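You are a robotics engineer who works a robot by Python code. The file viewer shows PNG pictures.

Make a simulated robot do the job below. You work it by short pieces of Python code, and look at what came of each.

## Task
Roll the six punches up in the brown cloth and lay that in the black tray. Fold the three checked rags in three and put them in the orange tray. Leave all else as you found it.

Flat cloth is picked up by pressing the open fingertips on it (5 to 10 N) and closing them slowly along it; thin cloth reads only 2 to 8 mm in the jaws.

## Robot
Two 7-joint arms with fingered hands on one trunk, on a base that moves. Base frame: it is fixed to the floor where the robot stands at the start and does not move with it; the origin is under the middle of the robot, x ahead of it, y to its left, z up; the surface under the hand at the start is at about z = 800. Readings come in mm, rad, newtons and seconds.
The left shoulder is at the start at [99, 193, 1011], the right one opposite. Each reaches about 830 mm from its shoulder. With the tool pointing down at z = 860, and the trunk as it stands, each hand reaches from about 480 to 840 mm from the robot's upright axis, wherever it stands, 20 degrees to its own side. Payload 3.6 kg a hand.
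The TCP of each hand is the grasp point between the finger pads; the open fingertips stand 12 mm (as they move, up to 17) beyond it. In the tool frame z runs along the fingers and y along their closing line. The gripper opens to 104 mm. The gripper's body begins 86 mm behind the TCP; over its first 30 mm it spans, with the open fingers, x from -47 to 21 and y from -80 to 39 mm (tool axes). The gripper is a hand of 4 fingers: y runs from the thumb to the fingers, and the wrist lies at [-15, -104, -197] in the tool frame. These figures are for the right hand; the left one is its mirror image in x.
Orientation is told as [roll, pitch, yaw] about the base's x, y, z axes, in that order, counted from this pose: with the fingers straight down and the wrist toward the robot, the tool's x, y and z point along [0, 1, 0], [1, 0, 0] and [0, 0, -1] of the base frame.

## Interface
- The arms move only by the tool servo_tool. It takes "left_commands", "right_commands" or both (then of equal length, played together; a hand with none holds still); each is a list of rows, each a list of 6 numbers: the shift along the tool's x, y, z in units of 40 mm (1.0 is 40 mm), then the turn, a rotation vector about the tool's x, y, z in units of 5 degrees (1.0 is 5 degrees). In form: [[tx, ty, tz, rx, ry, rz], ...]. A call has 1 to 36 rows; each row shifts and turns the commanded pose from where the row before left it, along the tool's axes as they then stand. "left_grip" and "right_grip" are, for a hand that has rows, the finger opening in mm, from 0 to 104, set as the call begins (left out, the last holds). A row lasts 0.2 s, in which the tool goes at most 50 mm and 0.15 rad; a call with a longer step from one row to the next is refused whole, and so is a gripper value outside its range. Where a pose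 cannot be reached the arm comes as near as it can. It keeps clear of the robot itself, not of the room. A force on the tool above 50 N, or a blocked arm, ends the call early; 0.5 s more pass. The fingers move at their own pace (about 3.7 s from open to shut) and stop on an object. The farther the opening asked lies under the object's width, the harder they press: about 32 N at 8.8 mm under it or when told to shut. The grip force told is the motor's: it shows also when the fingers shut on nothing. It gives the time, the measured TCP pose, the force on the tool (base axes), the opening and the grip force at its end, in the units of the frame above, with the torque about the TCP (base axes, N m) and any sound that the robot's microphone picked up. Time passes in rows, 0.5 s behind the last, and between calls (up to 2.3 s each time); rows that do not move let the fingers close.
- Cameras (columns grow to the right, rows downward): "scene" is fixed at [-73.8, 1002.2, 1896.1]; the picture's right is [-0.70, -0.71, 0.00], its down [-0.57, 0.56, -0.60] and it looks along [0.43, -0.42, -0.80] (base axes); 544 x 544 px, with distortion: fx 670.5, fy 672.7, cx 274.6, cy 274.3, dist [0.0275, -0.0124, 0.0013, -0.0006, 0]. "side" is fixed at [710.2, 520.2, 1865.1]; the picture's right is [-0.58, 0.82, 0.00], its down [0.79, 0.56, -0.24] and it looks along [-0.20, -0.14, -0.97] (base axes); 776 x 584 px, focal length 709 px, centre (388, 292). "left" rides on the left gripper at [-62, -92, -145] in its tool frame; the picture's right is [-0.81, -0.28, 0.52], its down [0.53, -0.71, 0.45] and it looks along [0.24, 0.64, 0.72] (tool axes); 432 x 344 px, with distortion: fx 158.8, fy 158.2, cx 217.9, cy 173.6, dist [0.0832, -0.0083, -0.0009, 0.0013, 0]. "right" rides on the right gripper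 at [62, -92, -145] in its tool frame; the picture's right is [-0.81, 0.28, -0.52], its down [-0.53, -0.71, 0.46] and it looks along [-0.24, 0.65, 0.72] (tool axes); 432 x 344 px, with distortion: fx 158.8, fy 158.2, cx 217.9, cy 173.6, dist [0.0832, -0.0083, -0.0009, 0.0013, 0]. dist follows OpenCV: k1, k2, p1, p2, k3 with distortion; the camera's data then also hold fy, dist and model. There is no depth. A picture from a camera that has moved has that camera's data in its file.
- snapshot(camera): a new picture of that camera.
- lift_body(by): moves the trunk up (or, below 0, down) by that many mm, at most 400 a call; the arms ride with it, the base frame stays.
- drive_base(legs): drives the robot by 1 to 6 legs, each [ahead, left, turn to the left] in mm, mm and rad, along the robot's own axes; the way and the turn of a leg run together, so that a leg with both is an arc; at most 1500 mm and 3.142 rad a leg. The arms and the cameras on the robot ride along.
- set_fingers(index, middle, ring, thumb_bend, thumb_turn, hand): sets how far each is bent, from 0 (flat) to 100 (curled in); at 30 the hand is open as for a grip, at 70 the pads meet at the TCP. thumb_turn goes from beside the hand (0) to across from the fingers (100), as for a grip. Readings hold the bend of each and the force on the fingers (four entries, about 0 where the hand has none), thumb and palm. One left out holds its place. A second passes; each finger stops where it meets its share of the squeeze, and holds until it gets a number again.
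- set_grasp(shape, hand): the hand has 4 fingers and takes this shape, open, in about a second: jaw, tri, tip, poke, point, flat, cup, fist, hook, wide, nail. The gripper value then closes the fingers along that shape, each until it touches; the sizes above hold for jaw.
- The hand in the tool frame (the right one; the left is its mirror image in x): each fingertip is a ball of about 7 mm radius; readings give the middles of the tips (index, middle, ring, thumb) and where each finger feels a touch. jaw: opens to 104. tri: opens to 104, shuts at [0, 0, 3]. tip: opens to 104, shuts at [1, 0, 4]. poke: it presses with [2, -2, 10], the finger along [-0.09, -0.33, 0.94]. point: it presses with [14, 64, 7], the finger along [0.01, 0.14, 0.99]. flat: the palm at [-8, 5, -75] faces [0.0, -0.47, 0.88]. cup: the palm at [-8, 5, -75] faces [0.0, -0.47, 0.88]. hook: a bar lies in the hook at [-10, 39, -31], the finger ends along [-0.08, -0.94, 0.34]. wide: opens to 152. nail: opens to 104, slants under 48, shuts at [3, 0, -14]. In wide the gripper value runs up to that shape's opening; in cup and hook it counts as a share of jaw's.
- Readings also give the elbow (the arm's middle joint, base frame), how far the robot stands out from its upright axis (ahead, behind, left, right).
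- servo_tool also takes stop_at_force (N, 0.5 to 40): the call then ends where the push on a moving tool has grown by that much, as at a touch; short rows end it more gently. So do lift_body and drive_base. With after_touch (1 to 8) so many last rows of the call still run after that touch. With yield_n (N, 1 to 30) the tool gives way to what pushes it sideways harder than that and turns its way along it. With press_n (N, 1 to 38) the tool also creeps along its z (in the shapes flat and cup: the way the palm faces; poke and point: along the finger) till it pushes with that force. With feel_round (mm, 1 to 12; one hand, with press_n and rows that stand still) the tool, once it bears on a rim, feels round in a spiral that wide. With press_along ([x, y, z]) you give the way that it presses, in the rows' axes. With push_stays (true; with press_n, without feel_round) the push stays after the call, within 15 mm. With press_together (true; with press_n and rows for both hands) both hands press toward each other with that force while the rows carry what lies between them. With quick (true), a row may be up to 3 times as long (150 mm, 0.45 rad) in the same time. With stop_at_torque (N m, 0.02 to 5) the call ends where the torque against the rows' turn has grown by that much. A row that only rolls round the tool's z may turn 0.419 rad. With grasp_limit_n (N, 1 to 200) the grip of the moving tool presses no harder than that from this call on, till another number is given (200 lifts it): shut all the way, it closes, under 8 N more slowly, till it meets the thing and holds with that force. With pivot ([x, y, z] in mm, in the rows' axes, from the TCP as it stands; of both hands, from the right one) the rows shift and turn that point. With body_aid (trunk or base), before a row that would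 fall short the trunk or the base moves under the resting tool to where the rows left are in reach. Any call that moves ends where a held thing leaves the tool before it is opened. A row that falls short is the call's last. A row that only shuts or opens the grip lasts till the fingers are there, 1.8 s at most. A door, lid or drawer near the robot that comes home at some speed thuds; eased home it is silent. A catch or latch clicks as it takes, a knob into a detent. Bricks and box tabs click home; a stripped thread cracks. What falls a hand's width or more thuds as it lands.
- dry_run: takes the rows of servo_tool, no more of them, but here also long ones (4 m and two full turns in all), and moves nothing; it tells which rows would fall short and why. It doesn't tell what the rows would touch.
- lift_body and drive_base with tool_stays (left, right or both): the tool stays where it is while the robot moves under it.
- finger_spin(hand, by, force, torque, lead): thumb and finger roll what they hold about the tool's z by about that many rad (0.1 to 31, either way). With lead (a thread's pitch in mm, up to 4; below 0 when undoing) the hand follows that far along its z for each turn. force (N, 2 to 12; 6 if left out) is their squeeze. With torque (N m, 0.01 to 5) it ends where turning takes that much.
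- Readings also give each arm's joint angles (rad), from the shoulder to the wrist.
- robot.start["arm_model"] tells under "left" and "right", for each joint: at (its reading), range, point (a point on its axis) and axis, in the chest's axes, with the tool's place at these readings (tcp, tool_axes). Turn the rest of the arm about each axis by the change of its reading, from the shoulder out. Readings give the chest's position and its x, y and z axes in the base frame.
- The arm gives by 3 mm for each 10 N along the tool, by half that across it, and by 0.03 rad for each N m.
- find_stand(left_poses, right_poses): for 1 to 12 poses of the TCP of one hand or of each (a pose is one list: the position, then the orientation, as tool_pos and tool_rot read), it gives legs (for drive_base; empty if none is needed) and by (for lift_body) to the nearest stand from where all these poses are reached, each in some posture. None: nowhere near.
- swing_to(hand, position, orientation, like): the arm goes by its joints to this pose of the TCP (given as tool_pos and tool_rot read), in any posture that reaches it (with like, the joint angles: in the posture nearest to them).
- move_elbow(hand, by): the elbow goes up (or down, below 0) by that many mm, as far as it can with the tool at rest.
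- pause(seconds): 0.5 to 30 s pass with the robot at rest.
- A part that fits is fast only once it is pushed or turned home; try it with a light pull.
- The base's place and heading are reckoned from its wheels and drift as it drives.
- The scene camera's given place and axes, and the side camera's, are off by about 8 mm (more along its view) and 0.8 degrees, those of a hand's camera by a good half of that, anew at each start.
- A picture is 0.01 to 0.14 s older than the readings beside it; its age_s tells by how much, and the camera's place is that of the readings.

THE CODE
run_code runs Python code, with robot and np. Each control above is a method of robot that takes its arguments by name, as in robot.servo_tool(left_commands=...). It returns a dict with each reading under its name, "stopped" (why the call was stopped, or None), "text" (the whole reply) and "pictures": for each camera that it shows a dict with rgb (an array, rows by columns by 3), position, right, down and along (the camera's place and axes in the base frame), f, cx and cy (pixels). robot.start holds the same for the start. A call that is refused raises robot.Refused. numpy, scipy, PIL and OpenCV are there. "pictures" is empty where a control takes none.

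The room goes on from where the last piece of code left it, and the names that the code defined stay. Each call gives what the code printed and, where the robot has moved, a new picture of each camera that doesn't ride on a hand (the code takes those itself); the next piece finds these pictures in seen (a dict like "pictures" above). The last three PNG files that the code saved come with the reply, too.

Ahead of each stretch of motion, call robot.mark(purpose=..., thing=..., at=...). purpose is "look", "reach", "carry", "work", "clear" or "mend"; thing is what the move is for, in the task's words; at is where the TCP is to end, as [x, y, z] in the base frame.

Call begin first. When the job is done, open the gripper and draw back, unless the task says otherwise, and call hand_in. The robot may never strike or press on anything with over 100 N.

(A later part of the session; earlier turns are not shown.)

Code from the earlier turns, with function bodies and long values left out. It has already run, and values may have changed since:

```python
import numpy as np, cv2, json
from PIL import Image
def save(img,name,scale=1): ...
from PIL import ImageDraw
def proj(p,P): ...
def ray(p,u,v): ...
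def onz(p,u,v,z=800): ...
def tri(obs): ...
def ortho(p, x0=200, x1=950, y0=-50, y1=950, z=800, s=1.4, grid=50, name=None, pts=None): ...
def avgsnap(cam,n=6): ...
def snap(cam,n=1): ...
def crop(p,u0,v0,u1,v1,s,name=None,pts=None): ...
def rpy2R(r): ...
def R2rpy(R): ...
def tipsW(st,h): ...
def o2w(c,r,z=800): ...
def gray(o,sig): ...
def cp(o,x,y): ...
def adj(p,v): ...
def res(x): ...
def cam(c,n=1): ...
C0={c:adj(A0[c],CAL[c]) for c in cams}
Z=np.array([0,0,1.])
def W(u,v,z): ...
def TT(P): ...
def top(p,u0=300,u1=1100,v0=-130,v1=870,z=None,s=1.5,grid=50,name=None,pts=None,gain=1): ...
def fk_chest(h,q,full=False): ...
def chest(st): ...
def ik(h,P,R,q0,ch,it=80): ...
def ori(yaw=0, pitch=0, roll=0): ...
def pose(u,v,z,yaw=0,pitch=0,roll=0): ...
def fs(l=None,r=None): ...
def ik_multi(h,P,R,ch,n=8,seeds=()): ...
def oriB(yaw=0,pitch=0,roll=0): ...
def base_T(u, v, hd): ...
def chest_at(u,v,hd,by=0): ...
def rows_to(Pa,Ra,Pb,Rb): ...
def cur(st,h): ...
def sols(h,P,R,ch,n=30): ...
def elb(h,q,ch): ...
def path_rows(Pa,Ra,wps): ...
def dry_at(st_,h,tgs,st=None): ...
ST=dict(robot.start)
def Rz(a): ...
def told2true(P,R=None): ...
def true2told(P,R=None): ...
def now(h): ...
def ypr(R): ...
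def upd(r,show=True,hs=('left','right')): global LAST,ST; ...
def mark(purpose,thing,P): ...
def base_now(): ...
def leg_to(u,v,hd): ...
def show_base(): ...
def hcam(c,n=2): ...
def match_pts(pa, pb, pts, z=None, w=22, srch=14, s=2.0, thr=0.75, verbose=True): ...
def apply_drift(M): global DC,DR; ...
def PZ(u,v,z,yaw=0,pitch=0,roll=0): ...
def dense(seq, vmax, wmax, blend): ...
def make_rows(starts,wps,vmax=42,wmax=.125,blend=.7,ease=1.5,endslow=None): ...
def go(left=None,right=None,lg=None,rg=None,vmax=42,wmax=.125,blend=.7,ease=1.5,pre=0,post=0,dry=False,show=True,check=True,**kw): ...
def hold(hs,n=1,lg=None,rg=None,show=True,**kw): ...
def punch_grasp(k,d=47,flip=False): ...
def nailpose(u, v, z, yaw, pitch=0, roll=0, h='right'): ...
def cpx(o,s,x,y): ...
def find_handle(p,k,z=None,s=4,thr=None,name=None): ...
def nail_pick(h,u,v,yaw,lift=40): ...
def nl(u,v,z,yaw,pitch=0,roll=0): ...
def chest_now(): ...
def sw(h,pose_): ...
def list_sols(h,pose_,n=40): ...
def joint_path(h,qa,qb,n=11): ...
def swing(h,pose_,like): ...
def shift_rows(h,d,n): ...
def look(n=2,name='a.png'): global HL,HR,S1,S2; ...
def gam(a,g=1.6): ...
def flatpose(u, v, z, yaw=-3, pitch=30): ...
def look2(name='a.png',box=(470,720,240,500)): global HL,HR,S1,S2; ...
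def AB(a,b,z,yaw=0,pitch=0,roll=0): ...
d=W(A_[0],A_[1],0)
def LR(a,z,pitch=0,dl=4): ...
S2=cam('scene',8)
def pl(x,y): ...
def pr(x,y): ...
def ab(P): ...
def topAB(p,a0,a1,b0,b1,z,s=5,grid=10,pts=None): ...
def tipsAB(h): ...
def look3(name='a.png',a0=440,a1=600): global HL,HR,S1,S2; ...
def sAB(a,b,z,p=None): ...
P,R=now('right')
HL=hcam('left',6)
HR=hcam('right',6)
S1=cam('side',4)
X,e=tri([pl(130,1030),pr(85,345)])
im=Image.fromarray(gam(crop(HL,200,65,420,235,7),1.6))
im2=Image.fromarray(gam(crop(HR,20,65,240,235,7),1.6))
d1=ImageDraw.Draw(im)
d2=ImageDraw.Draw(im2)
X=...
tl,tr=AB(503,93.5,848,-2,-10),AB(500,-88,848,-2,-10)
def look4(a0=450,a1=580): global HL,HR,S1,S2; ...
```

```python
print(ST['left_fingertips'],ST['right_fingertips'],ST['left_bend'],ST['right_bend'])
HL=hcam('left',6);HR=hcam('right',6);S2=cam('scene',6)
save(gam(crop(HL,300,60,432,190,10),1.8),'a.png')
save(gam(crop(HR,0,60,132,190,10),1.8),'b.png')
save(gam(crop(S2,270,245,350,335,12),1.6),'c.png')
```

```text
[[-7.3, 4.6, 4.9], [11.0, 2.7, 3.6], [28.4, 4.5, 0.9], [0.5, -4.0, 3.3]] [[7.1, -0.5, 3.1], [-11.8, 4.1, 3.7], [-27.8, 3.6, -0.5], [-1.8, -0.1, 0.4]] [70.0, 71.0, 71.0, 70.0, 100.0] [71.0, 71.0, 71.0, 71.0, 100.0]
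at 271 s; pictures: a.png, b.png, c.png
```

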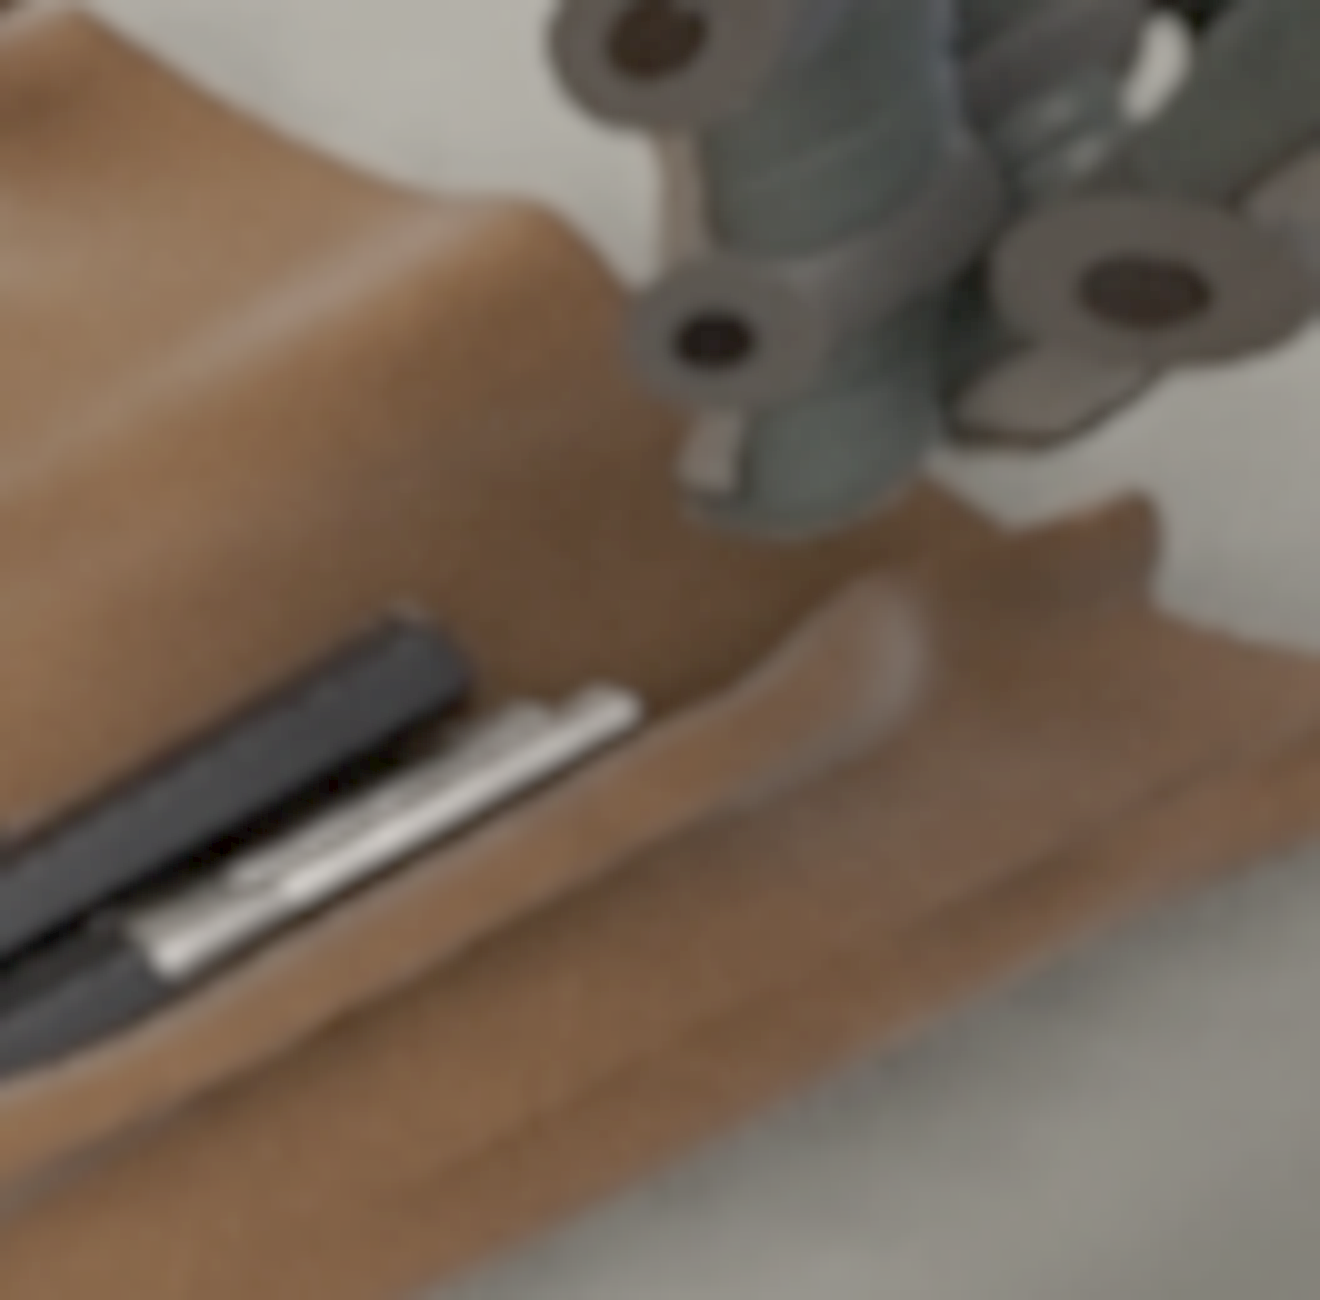

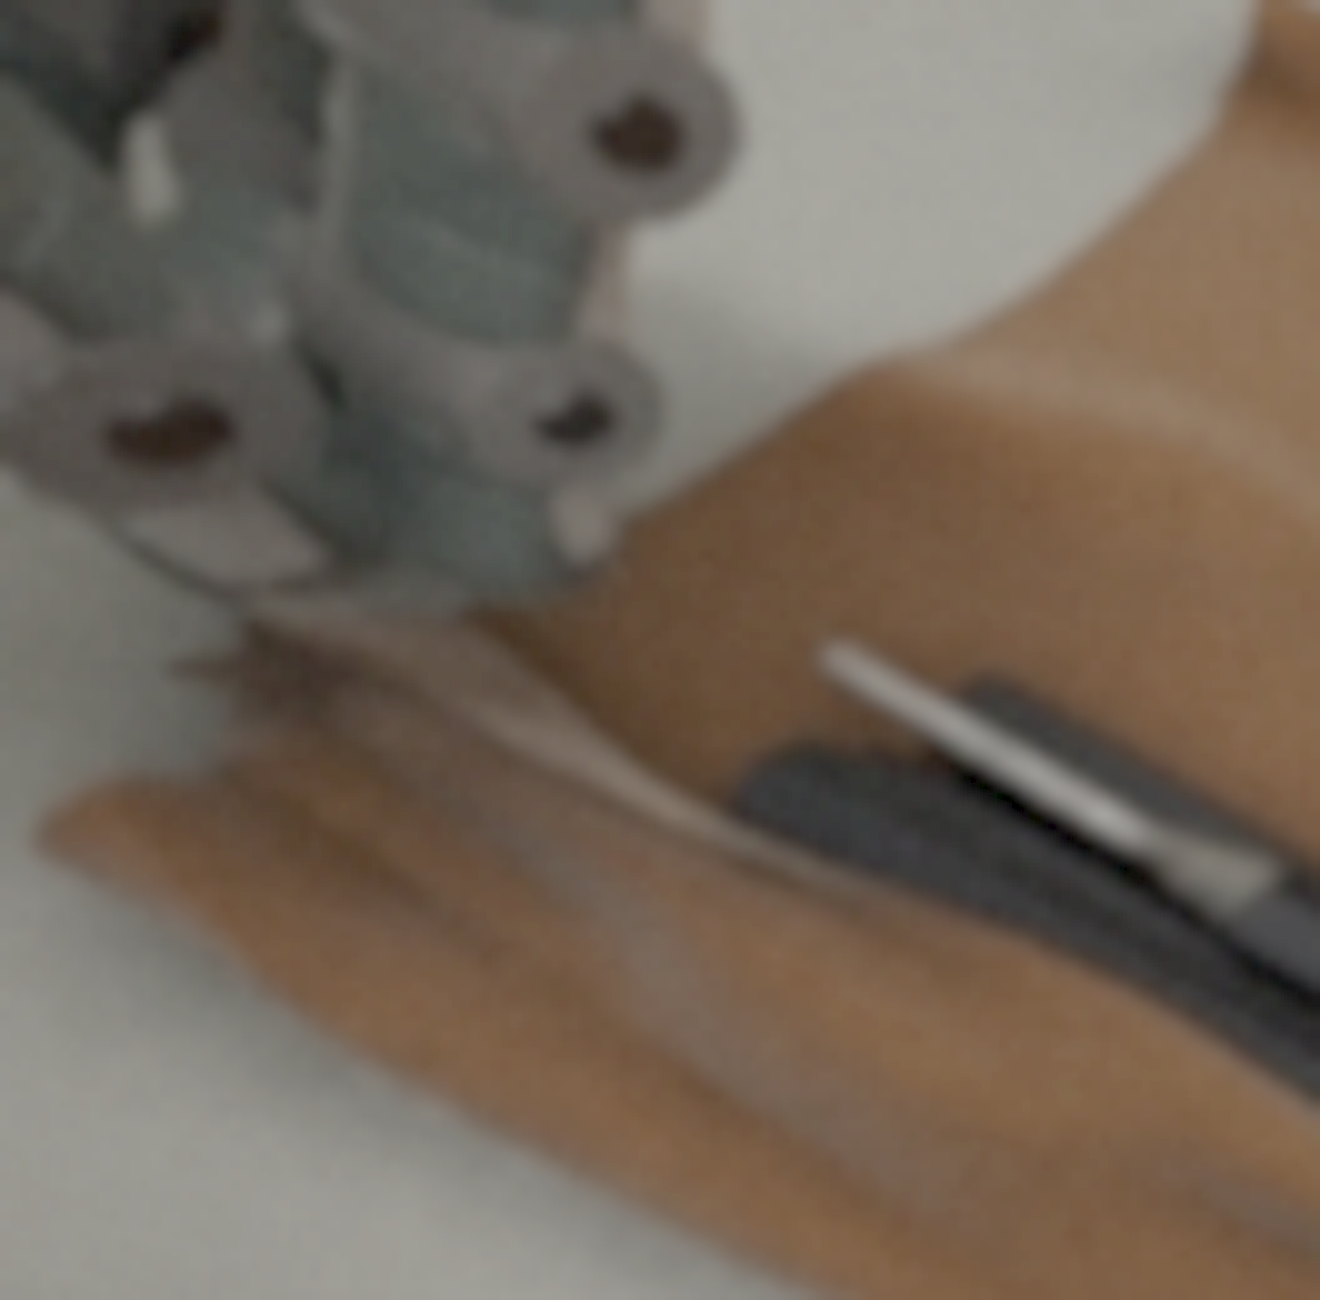

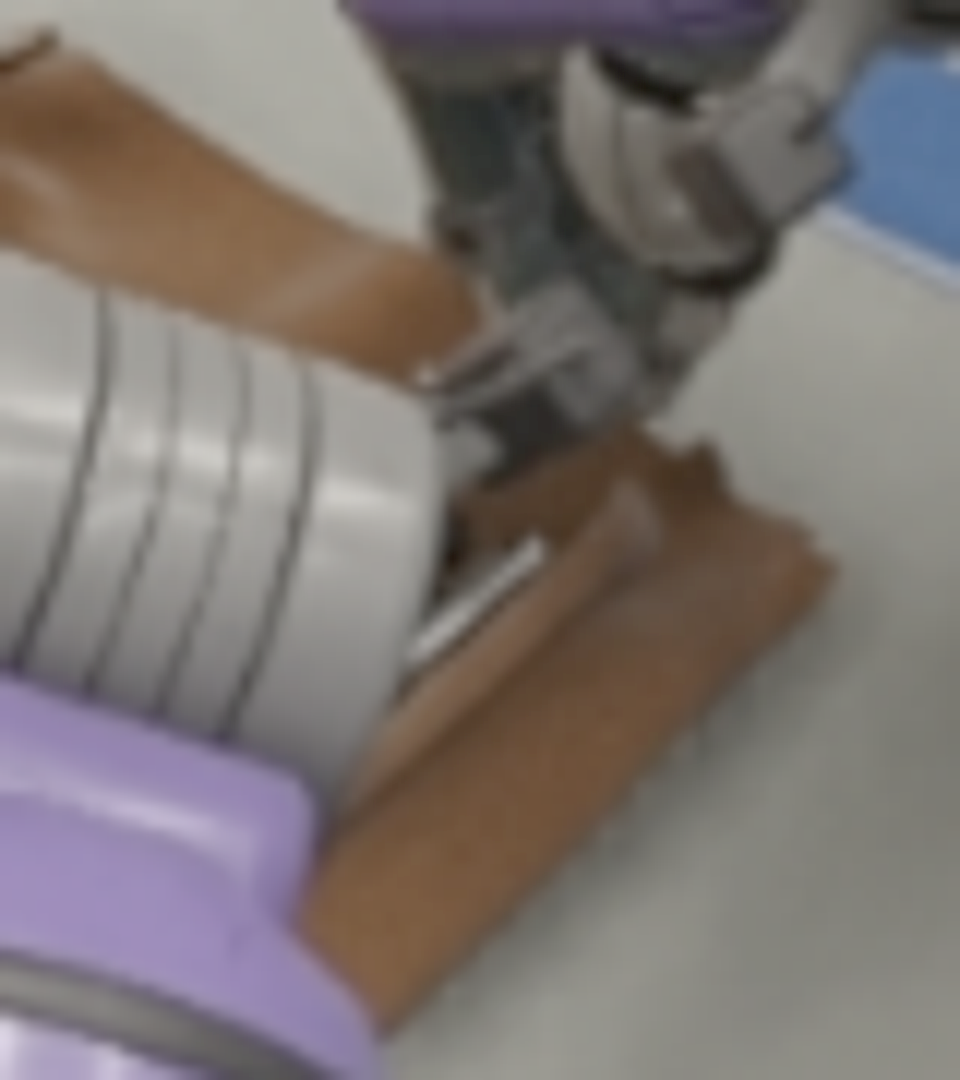

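```python
hl=lambda x,y:(HL,300+x/10-.5,60+y/10-.5)
sc=lambda x,y:(S2,270+x/12-.5,245+y/12-.5)
for nm,l,s in [('R corner',(1140,495),(708,440)),('R dip',(1160,610),(735,505)),('R curl',(900,575),(630,485)),('tip',(630,700),(540,545))]:
    X,e=tri([hl(*l),sc(*s)]);print(nm,ab(X),np.round(e,1))
im=Image.fromarray(gam(crop(HL,195,170,275,250,14),1.9));im.save('a.png')
im=Image.fromarray(gam(crop(HR,170,170,250,250,14),1.9));im.save('b.png')
print(tipsAB('left'),tipsAB('right'))
```

```text
R corner [486.9 -99.4 828.8] [0.4 0.4]
R dip [479.8 -98.9 818.5] [0.3 0.3]
R curl [488.8 -81.1 834.6] [0.5 0.5]
tip [492.3 -62.8 833.2] [0.6 0.6]
[[506.6, 85.3, 842.2], [505.6, 103.7, 843.8], [508.5, 121.0, 846.1], [498.7, 93.4, 845.3]] [[499.8, -81.3, 845.1], [503.6, -100.4, 843.8], [503.3, -116.4, 848.0], [500.4, -90.2, 847.7]]
at 271 s; pictures: a.png, b.png
```

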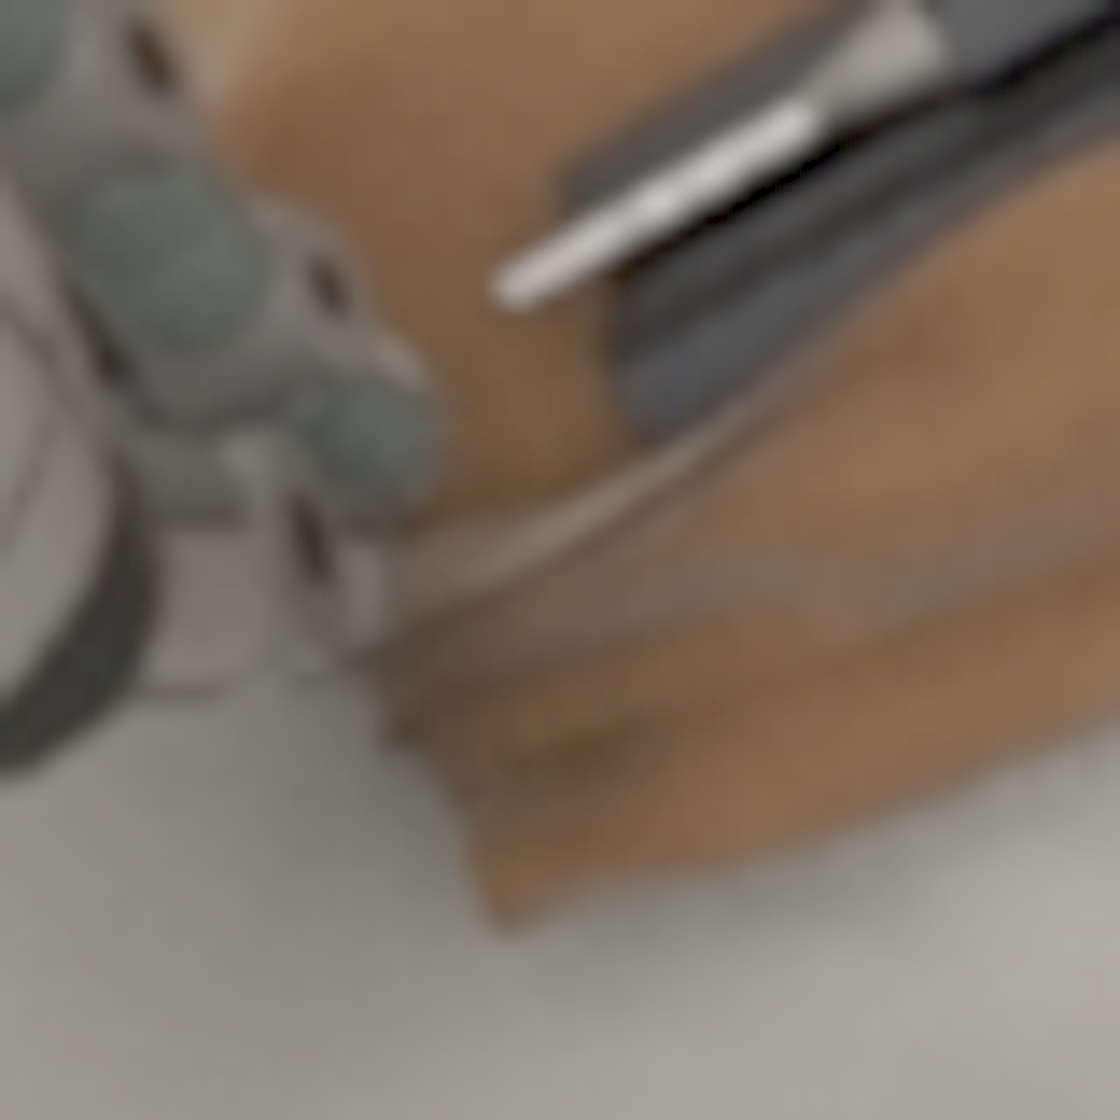

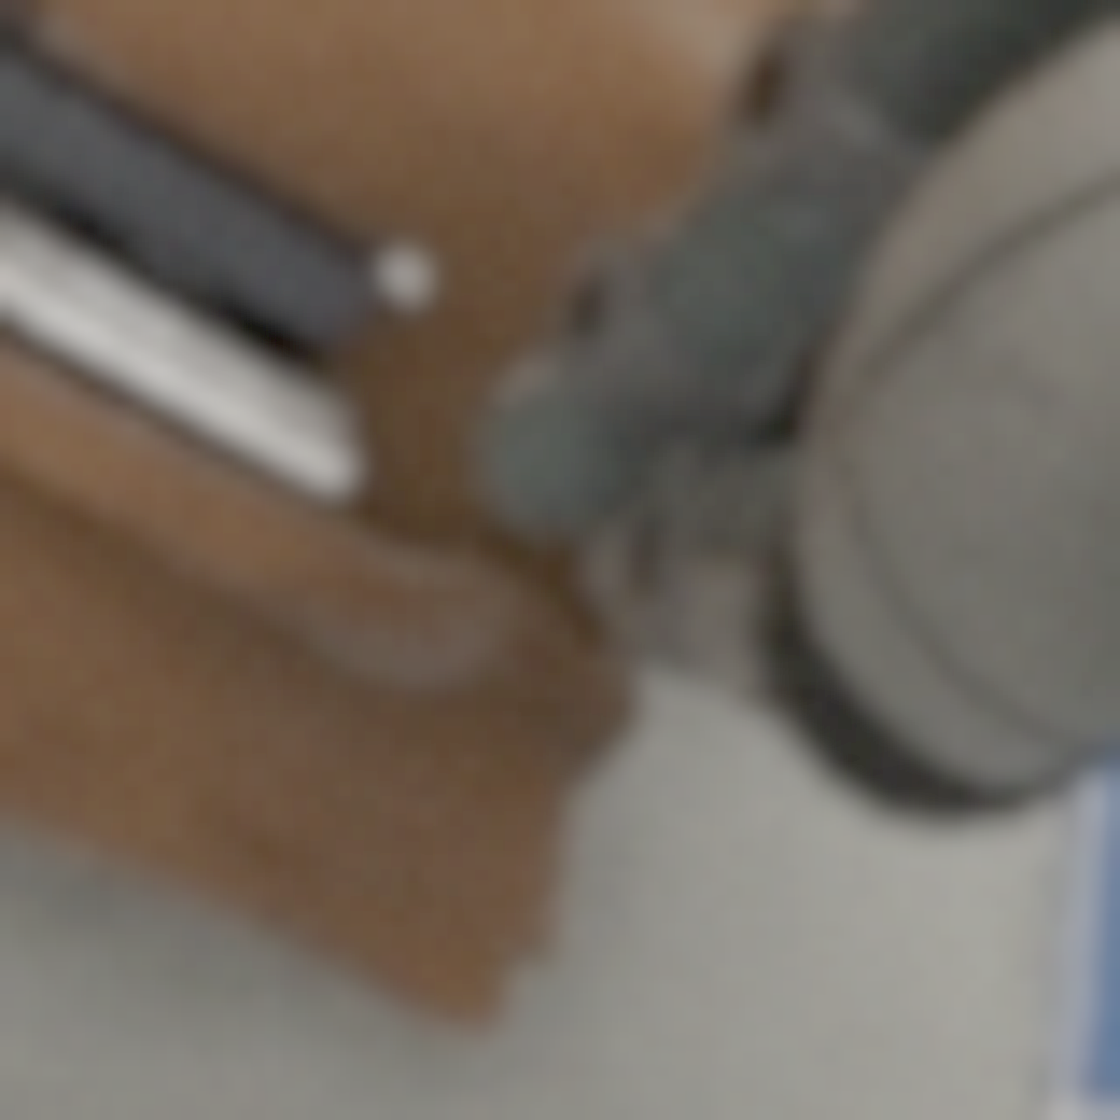

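```python
tl,tr=AB(494,93,821,-2,0),AB(490,-88,821,-2,0)
mark('mend','near flap of the brown cloth',tr[0])
go(left=[AB(495,93,846,-2,-2),AB(494,93,838,-2),tl],right=[AB(491,-88,846,-2,-2),AB(490,-88,838,-2),tr],lg=25,rg=25,vmax=6,ease=0,pre=2,show=False,grasp_limit_n=13)
print(tipsAB('left'),tipsAB('right'))
hold(['left','right'],1,lg=0,rg=0)
print(ST['left_fingertips'],ST['right_fingertips'])
tl,tr=AB(499,93,842,-2,-6),AB(496,-88,842,-2,-6)
mark('work','near flap of the brown cloth',tr[0])
go(left=[tl],right=[tr],vmax=6,ease=0)
print(ST['left_fingertips'],ST['right_fingertips'])
def look4(a0=450,a1=580):
    global HL,HR,S1,S2
    HL=hcam('left',1);HR=hcam('right',1);S1=cam('side',1)
    save(np.hstack([gam(crop(HL,200,65,432,255,4.1),1.6),gam(crop(HR,8,65,240,255,4.1),1.6)]),'a.png')
    save(topAB(S1,a0,a1,-120,120,818,5),'b.png')
look4()
```

```text
[[512.5, 86.7, 817.1], [513.7, 104.2, 817.4], [515.6, 120.6, 820.2], [473.3, 95.6, 818.2]] [[509.7, -82.0, 817.2], [509.6, -99.7, 817.1], [509.3, -116.7, 820.3], [468.4, -88.3, 818.3]]
t 276.1 stopped: None
  left uvz [508.5 465.2 821.4] ypr [-10.5   0.2   0.1] w 0.0 g 12.9 F [-0.5 -0.5  0.5] ff [0.0, 0.0, 0.0, 0.1, 0.0, 0.1] elb [ 296.  765. 1000.] q [1.166, 0.679, -1.192, 2.103, 0.333, -1.382, 1.089]
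  right uvz [476.8 286.6 821.1] ypr [-10.7   0.1   0.2] w 0.0 g 13.1 F [-0.6  0.2  0.4] ff [0.1, 0.0, 0.0, 0.0, 0.0, 0.1] elb [264.  24. 981.] q [1.019, 0.7, -1.108, 2.225, 0.18, -1.653, 1.358]
  extra {'left_mean force': [-0.52, -0.49, 0.26], 'right_mean force': [-0.46, -0.12, 0.3], "left joints allow a turn about the tool's z of": [4.014, -0.873], "right joints allow a turn about the tool's z of": [0.524, -4.538]}
[[-7.6, 3.1, 3.9], [11.3, 1.6, 4.1], [27.3, -1.3, -0.3], [-1.1, -8.8, 3.1]] [[4.9, 4.0, 5.3], [-12.2, 1.7, 5.3], [-28.5, -0.9, 1.1], [-2.6, -6.2, 5.3]]
t 277.8 stopped: None
  left uvz [511.6 464.2 841.7] ypr [-10.4  -6.    0.1] w 0.0 g 13.0 F [-0.5 -0.2  0. ] ff [0.0, 0.0, 0.0, 0.0, 0.1, 0.0] elb [ 316.  756. 1010.] q [1.248, 0.641, -1.145, 2.07, 0.52, -1.487, 1.03]
  right uvz [483.2 285.5 841.7] ypr [-10.7  -6.1   0.2] w 0.0 g 12.5 F [-0.3  0.1  0.3] ff [0.0, 0.1, 0.1, 0.0, 0.0, 0.1] elb [283.  27. 992.] q [1.105, 0.691, -1.04, 2.203, 0.393, -1.712, 1.311]
  extra {"left joints allow a turn about the tool's z of": [3.84, -1.92], "right joints allow a turn about the tool's z of": [0.349, -4.363]}
[[-7.6, 3.1, 3.9], [11.3, 1.6, 4.1], [27.3, -1.3, -0.3], [-1.1, -8.8, 3.1]] [[5.6, 5.0, 4.8], [-12.6, 1.9, 4.5], [-28.5, -0.9, 1.1], [-1.5, -6.1, 3.9]]
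at 278 s; pictures: scene, side, a.png, b.png
```

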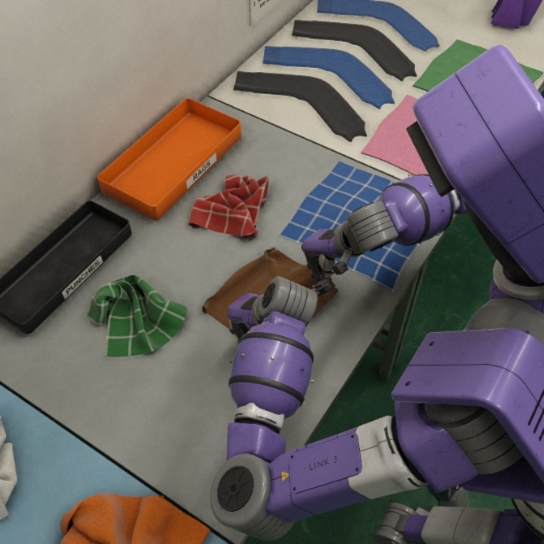

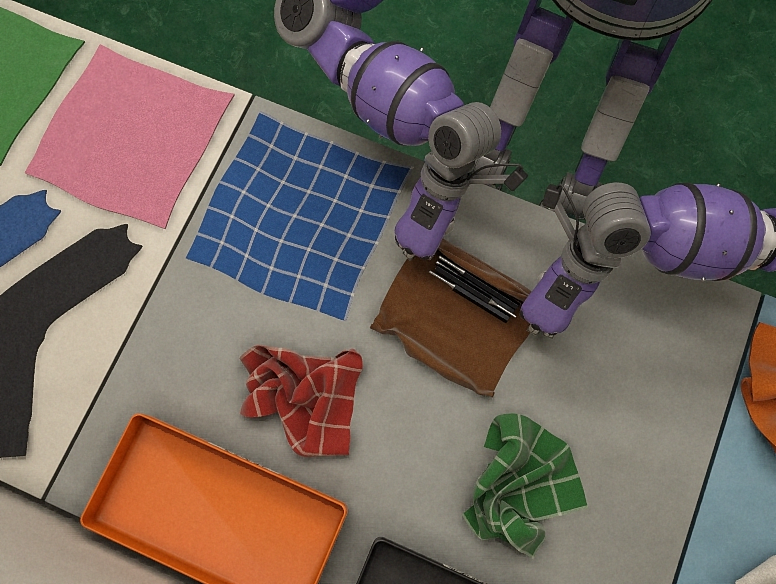

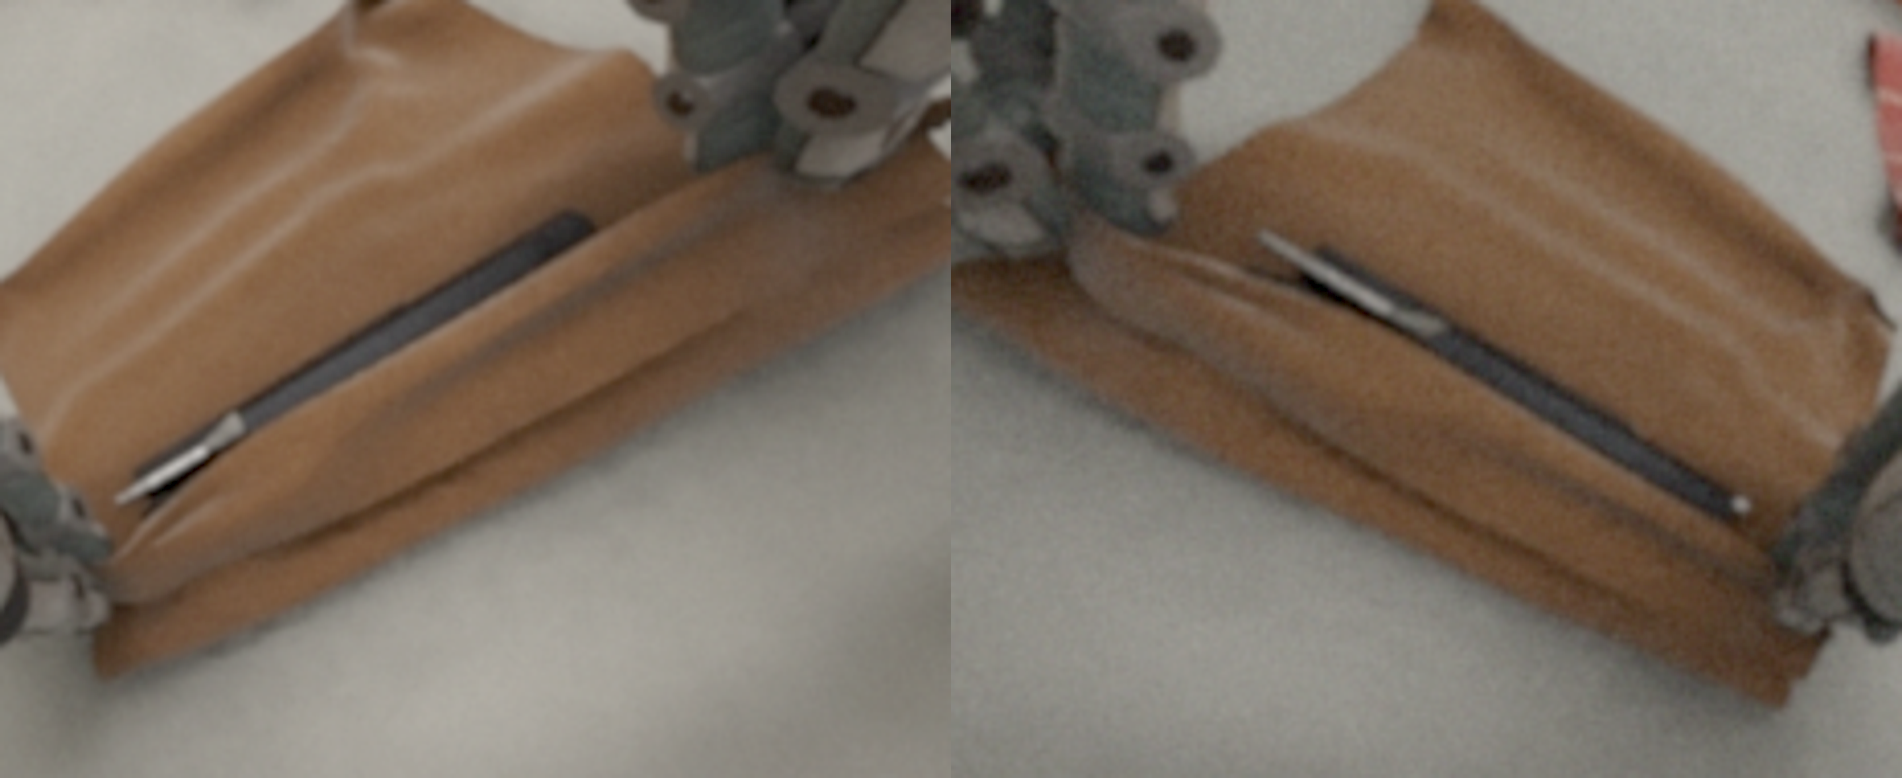

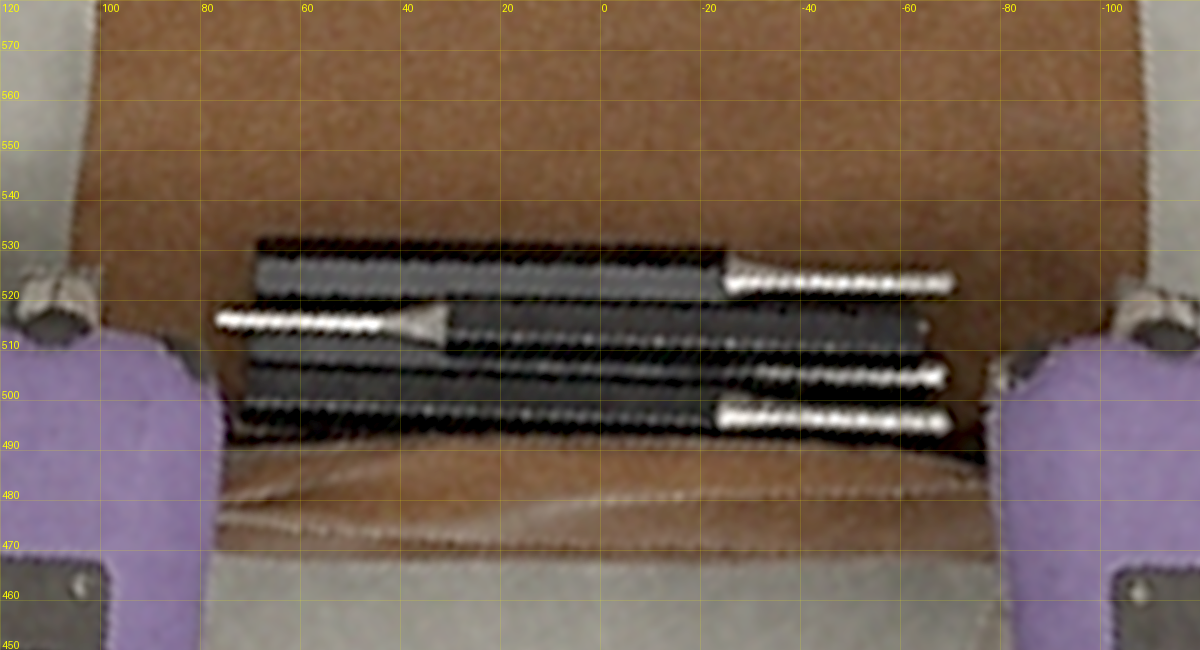

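```python
tl,tr=AB(520,93.5,852,-2,-14),AB(517,-88.5,852,-2,-14)
mark('work','near flap of the brown cloth',tr[0])
go(left=[AB(507,93.5,851,-2,-10),tl],right=[AB(504,-88.5,851,-2,-10),tr],vmax=6,ease=0)
look4()
```

```text
t 279.2 stopped: None
  left uvz [534.5 460.7 852.8] ypr [-10.8 -14.1   0. ] w 0.0 g 13.2 F [-0.6 -0.9  0.1] ff [0.0, 0.1, 0.0, 0.0, 0.0, 0.1] elb [ 344.  735. 1025.] q [1.358, 0.562, -1.122, 1.89, 0.724, -1.538, 0.929]
  right uvz [503.3 282.2 851.9] ypr [-10.2 -14.1  -0.1] w 0.0 g 12.6 F [-0.3  0.5 -0.3] ff [0.0, 0.0, 0.1, 0.0, 0.0, 0.0] elb [ 303.   36. 1002.] q [1.18, 0.649, -0.963, 2.063, 0.599, -1.733, 1.206]
  extra {"left joints allow a turn about the tool's z of": [2.618, -2.618], "right joints allow a turn about the tool's z of": [1.745, -4.014]}
at 279 s; pictures: scene, side, a.png, b.png
```

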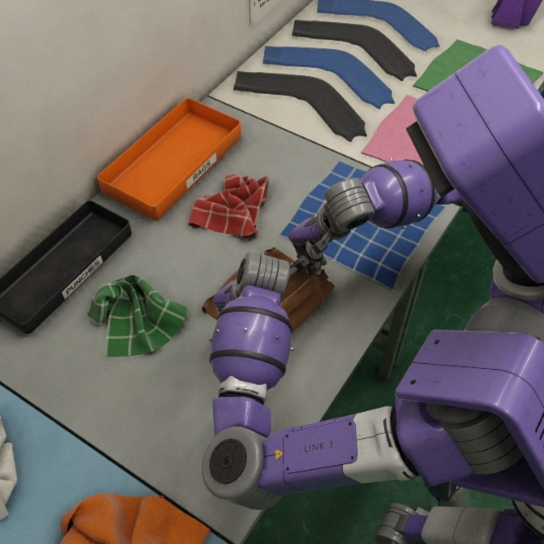

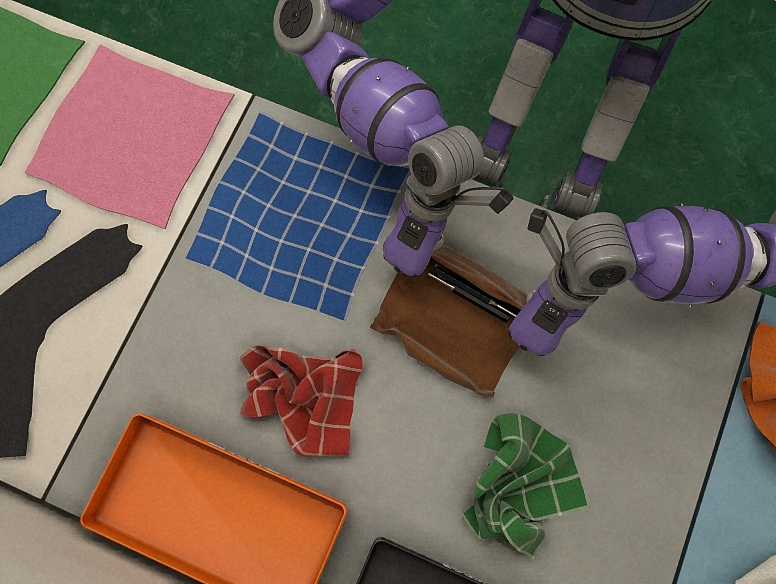

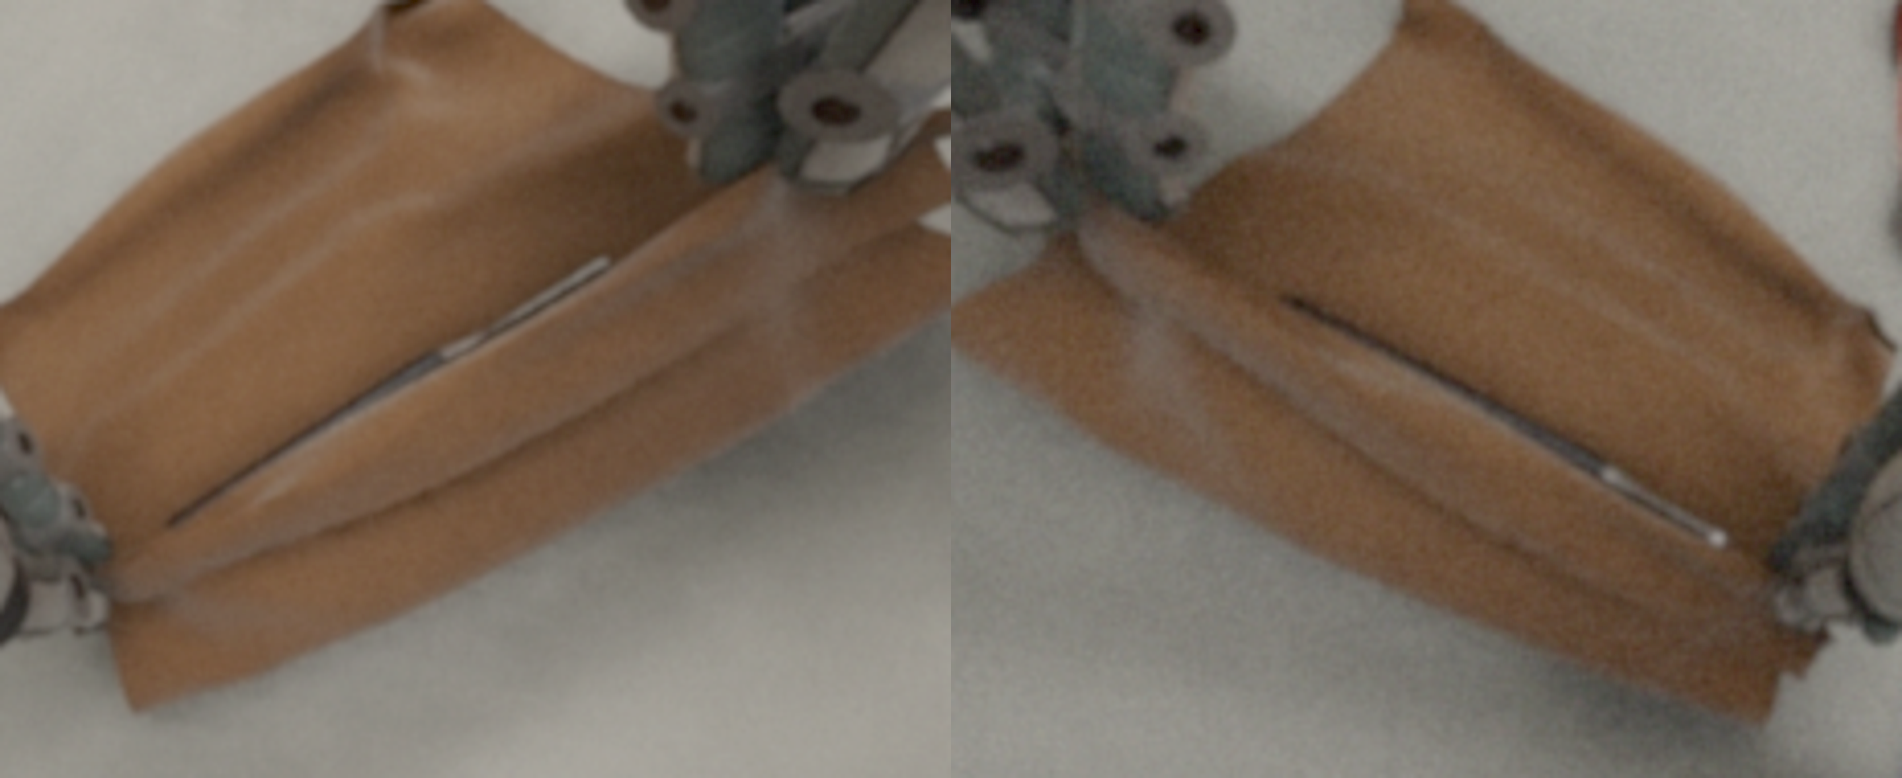

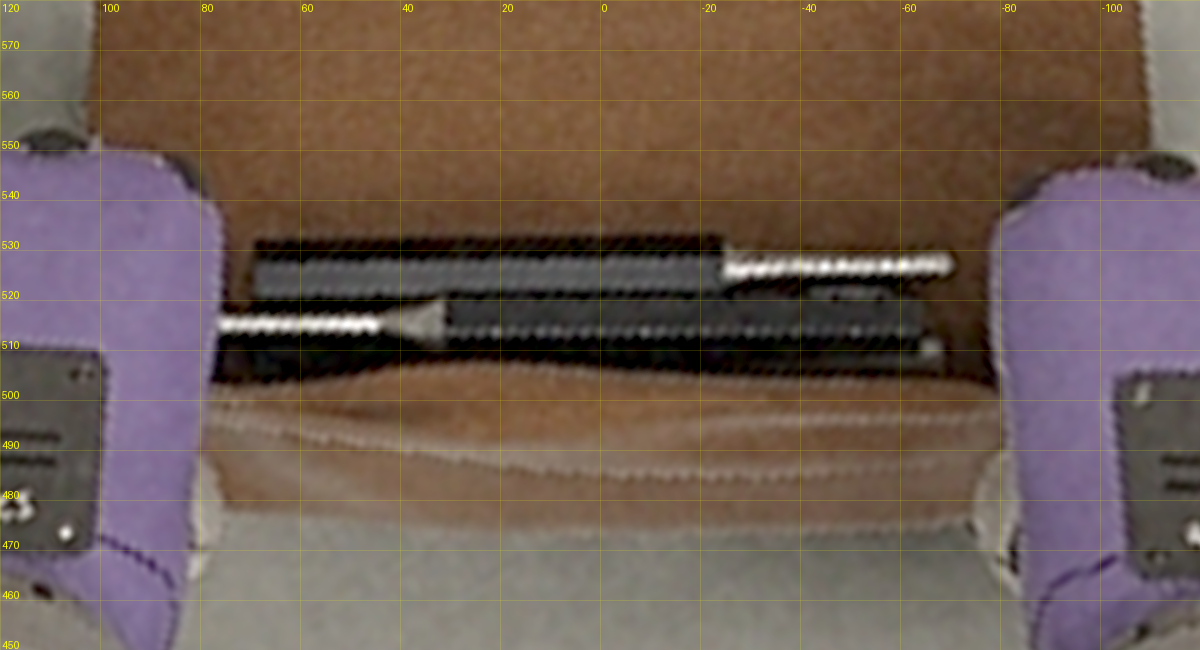

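```python
tl,tr=AB(526,94,834,-2,-14),AB(523,-89,834,-2,-14)
mark('work','near flap of the brown cloth',tr[0])
go(left=[AB(524,94,845,-2,-14),tl],right=[AB(521,-89,845,-2,-14),tr],vmax=5,ease=0,show=True)
mark('clear','near flap of the brown cloth',AB(535,-89,834)[0])
upd(robot.servo_tool(left_commands=shift_rows('left',d*11,4),right_commands=shift_rows('right',d*11,4),left_grip=22,right_grip=22),show=False)
look4()
```

```text
t 280.4 stopped: None
  left uvz [539.6 460.8 832.9] ypr [-10.3 -14.   -0.1] w 0.0 g 12.6 F [-0.6 -1.7  0.2] ff [0.0, 0.1, 0.0, 0.0, 0.0, 0.0] elb [ 341.  731. 1018.] q [1.33, 0.553, -1.134, 1.841, 0.691, -1.489, 0.92]
  right uvz [509.9 280.  833.9] ypr [-10.8 -14.   -0. ] w 0.0 g 12.6 F [-0.4  1.3  0.6] ff [0.1, 0.0, 0.1, 0.1, 0.1, 0.1] elb [299.  37. 997.] q [1.157, 0.646, -0.974, 2.012, 0.569, -1.681, 1.196]
  extra {"left joints allow a turn about the tool's z of": [2.443, -2.443], "right joints allow a turn about the tool's z of": [1.92, -3.84]}
at 282 s; pictures: scene, side, a.png, b.png
```

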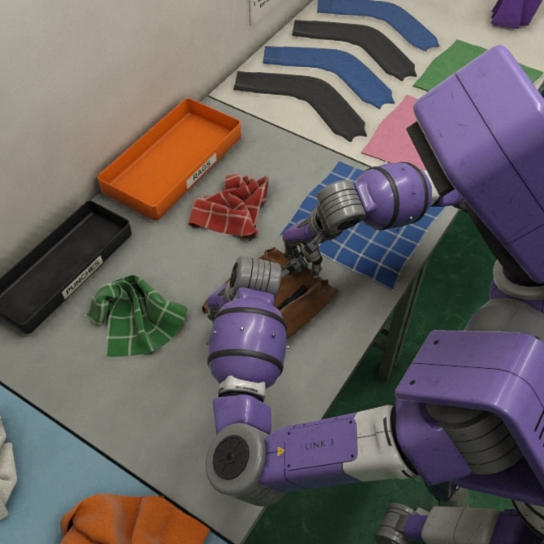

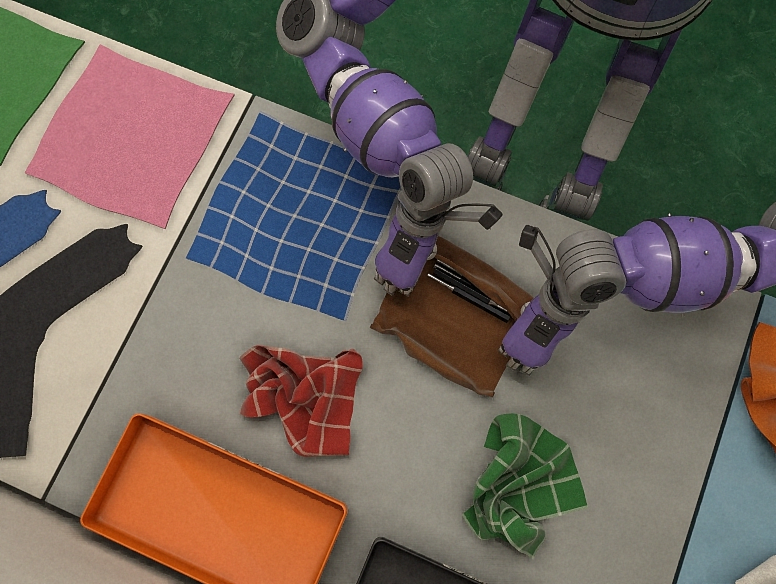

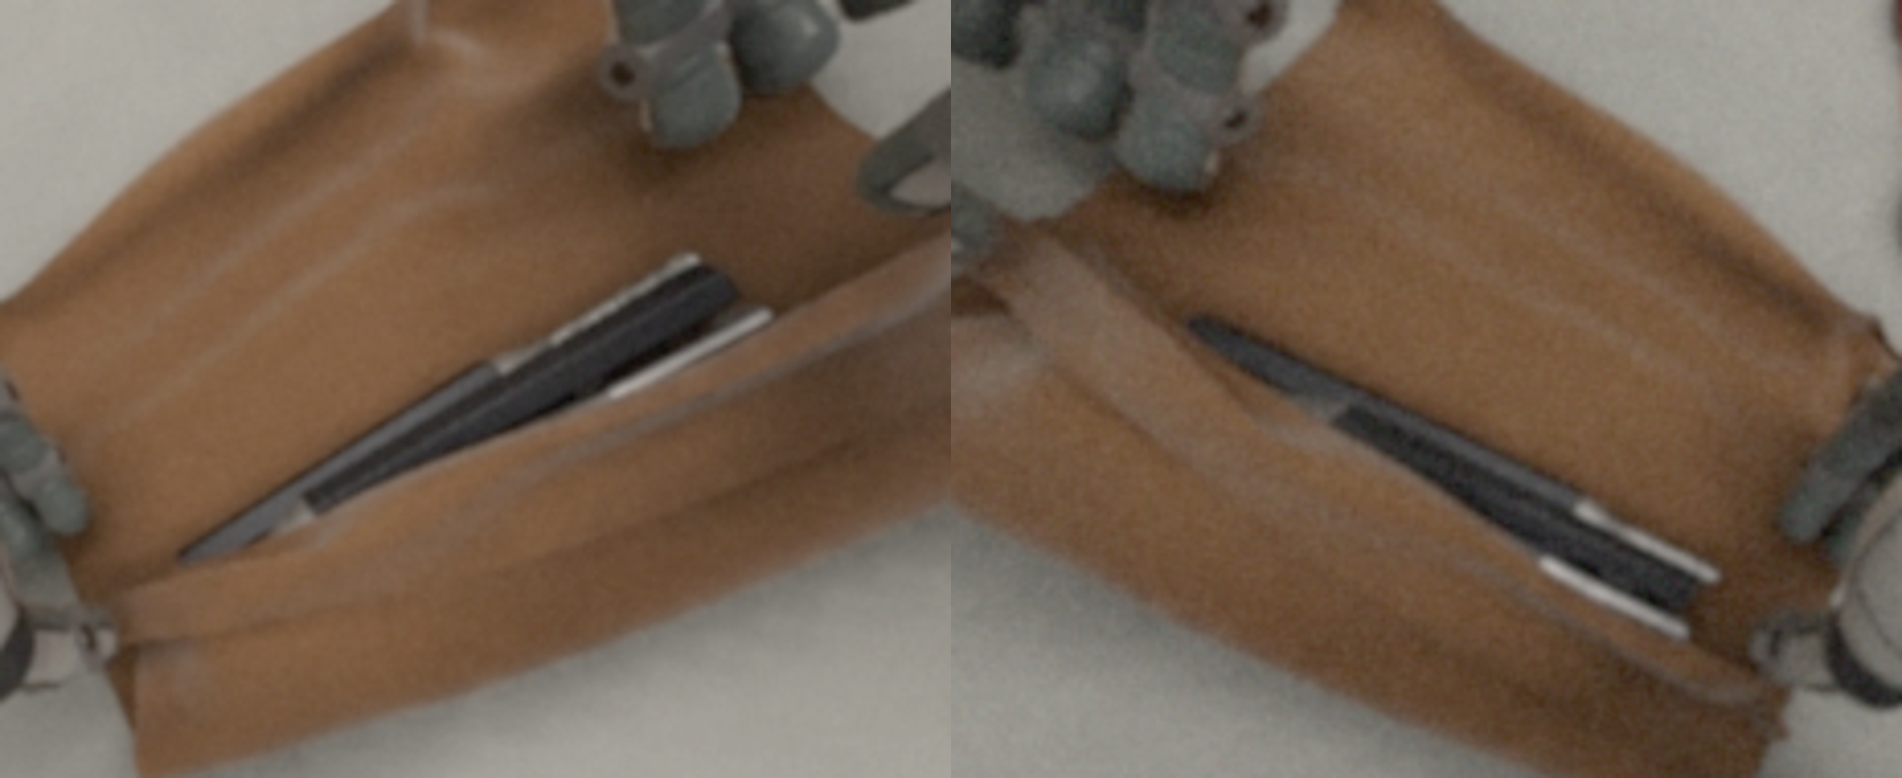

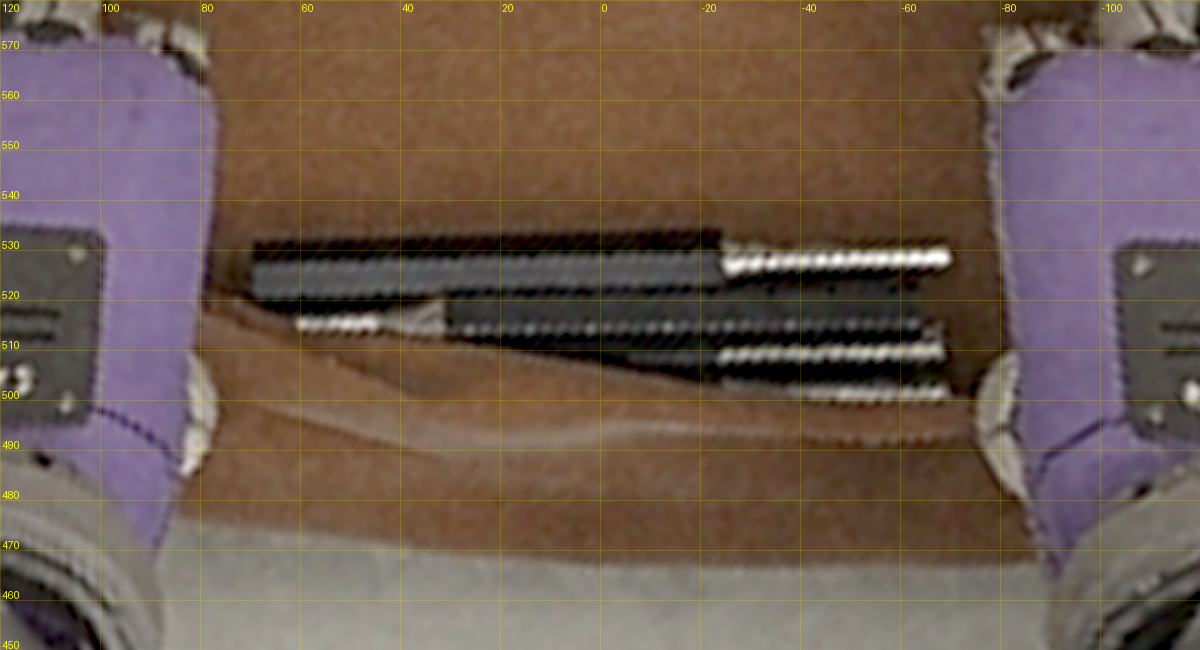

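```python
print(type(C0),C0.keys() if isinstance(C0,dict) else '')
save(gam(top(C0['side'],340,720,200,560,z=803,s=2.5,grid=25),1.3),'a.png')
HL=hcam('left',5);HR=hcam('right',5)
save(np.hstack([gam(crop(HL,150,20,432,260,3.4),1.6),gam(crop(HR,0,20,282,260,3.4),1.6)]),'b.png')
```

```text
<class 'dict'> dict_keys(['side', 'scene', 'left', 'right'])
at 282 s; pictures: a.png, b.png
```

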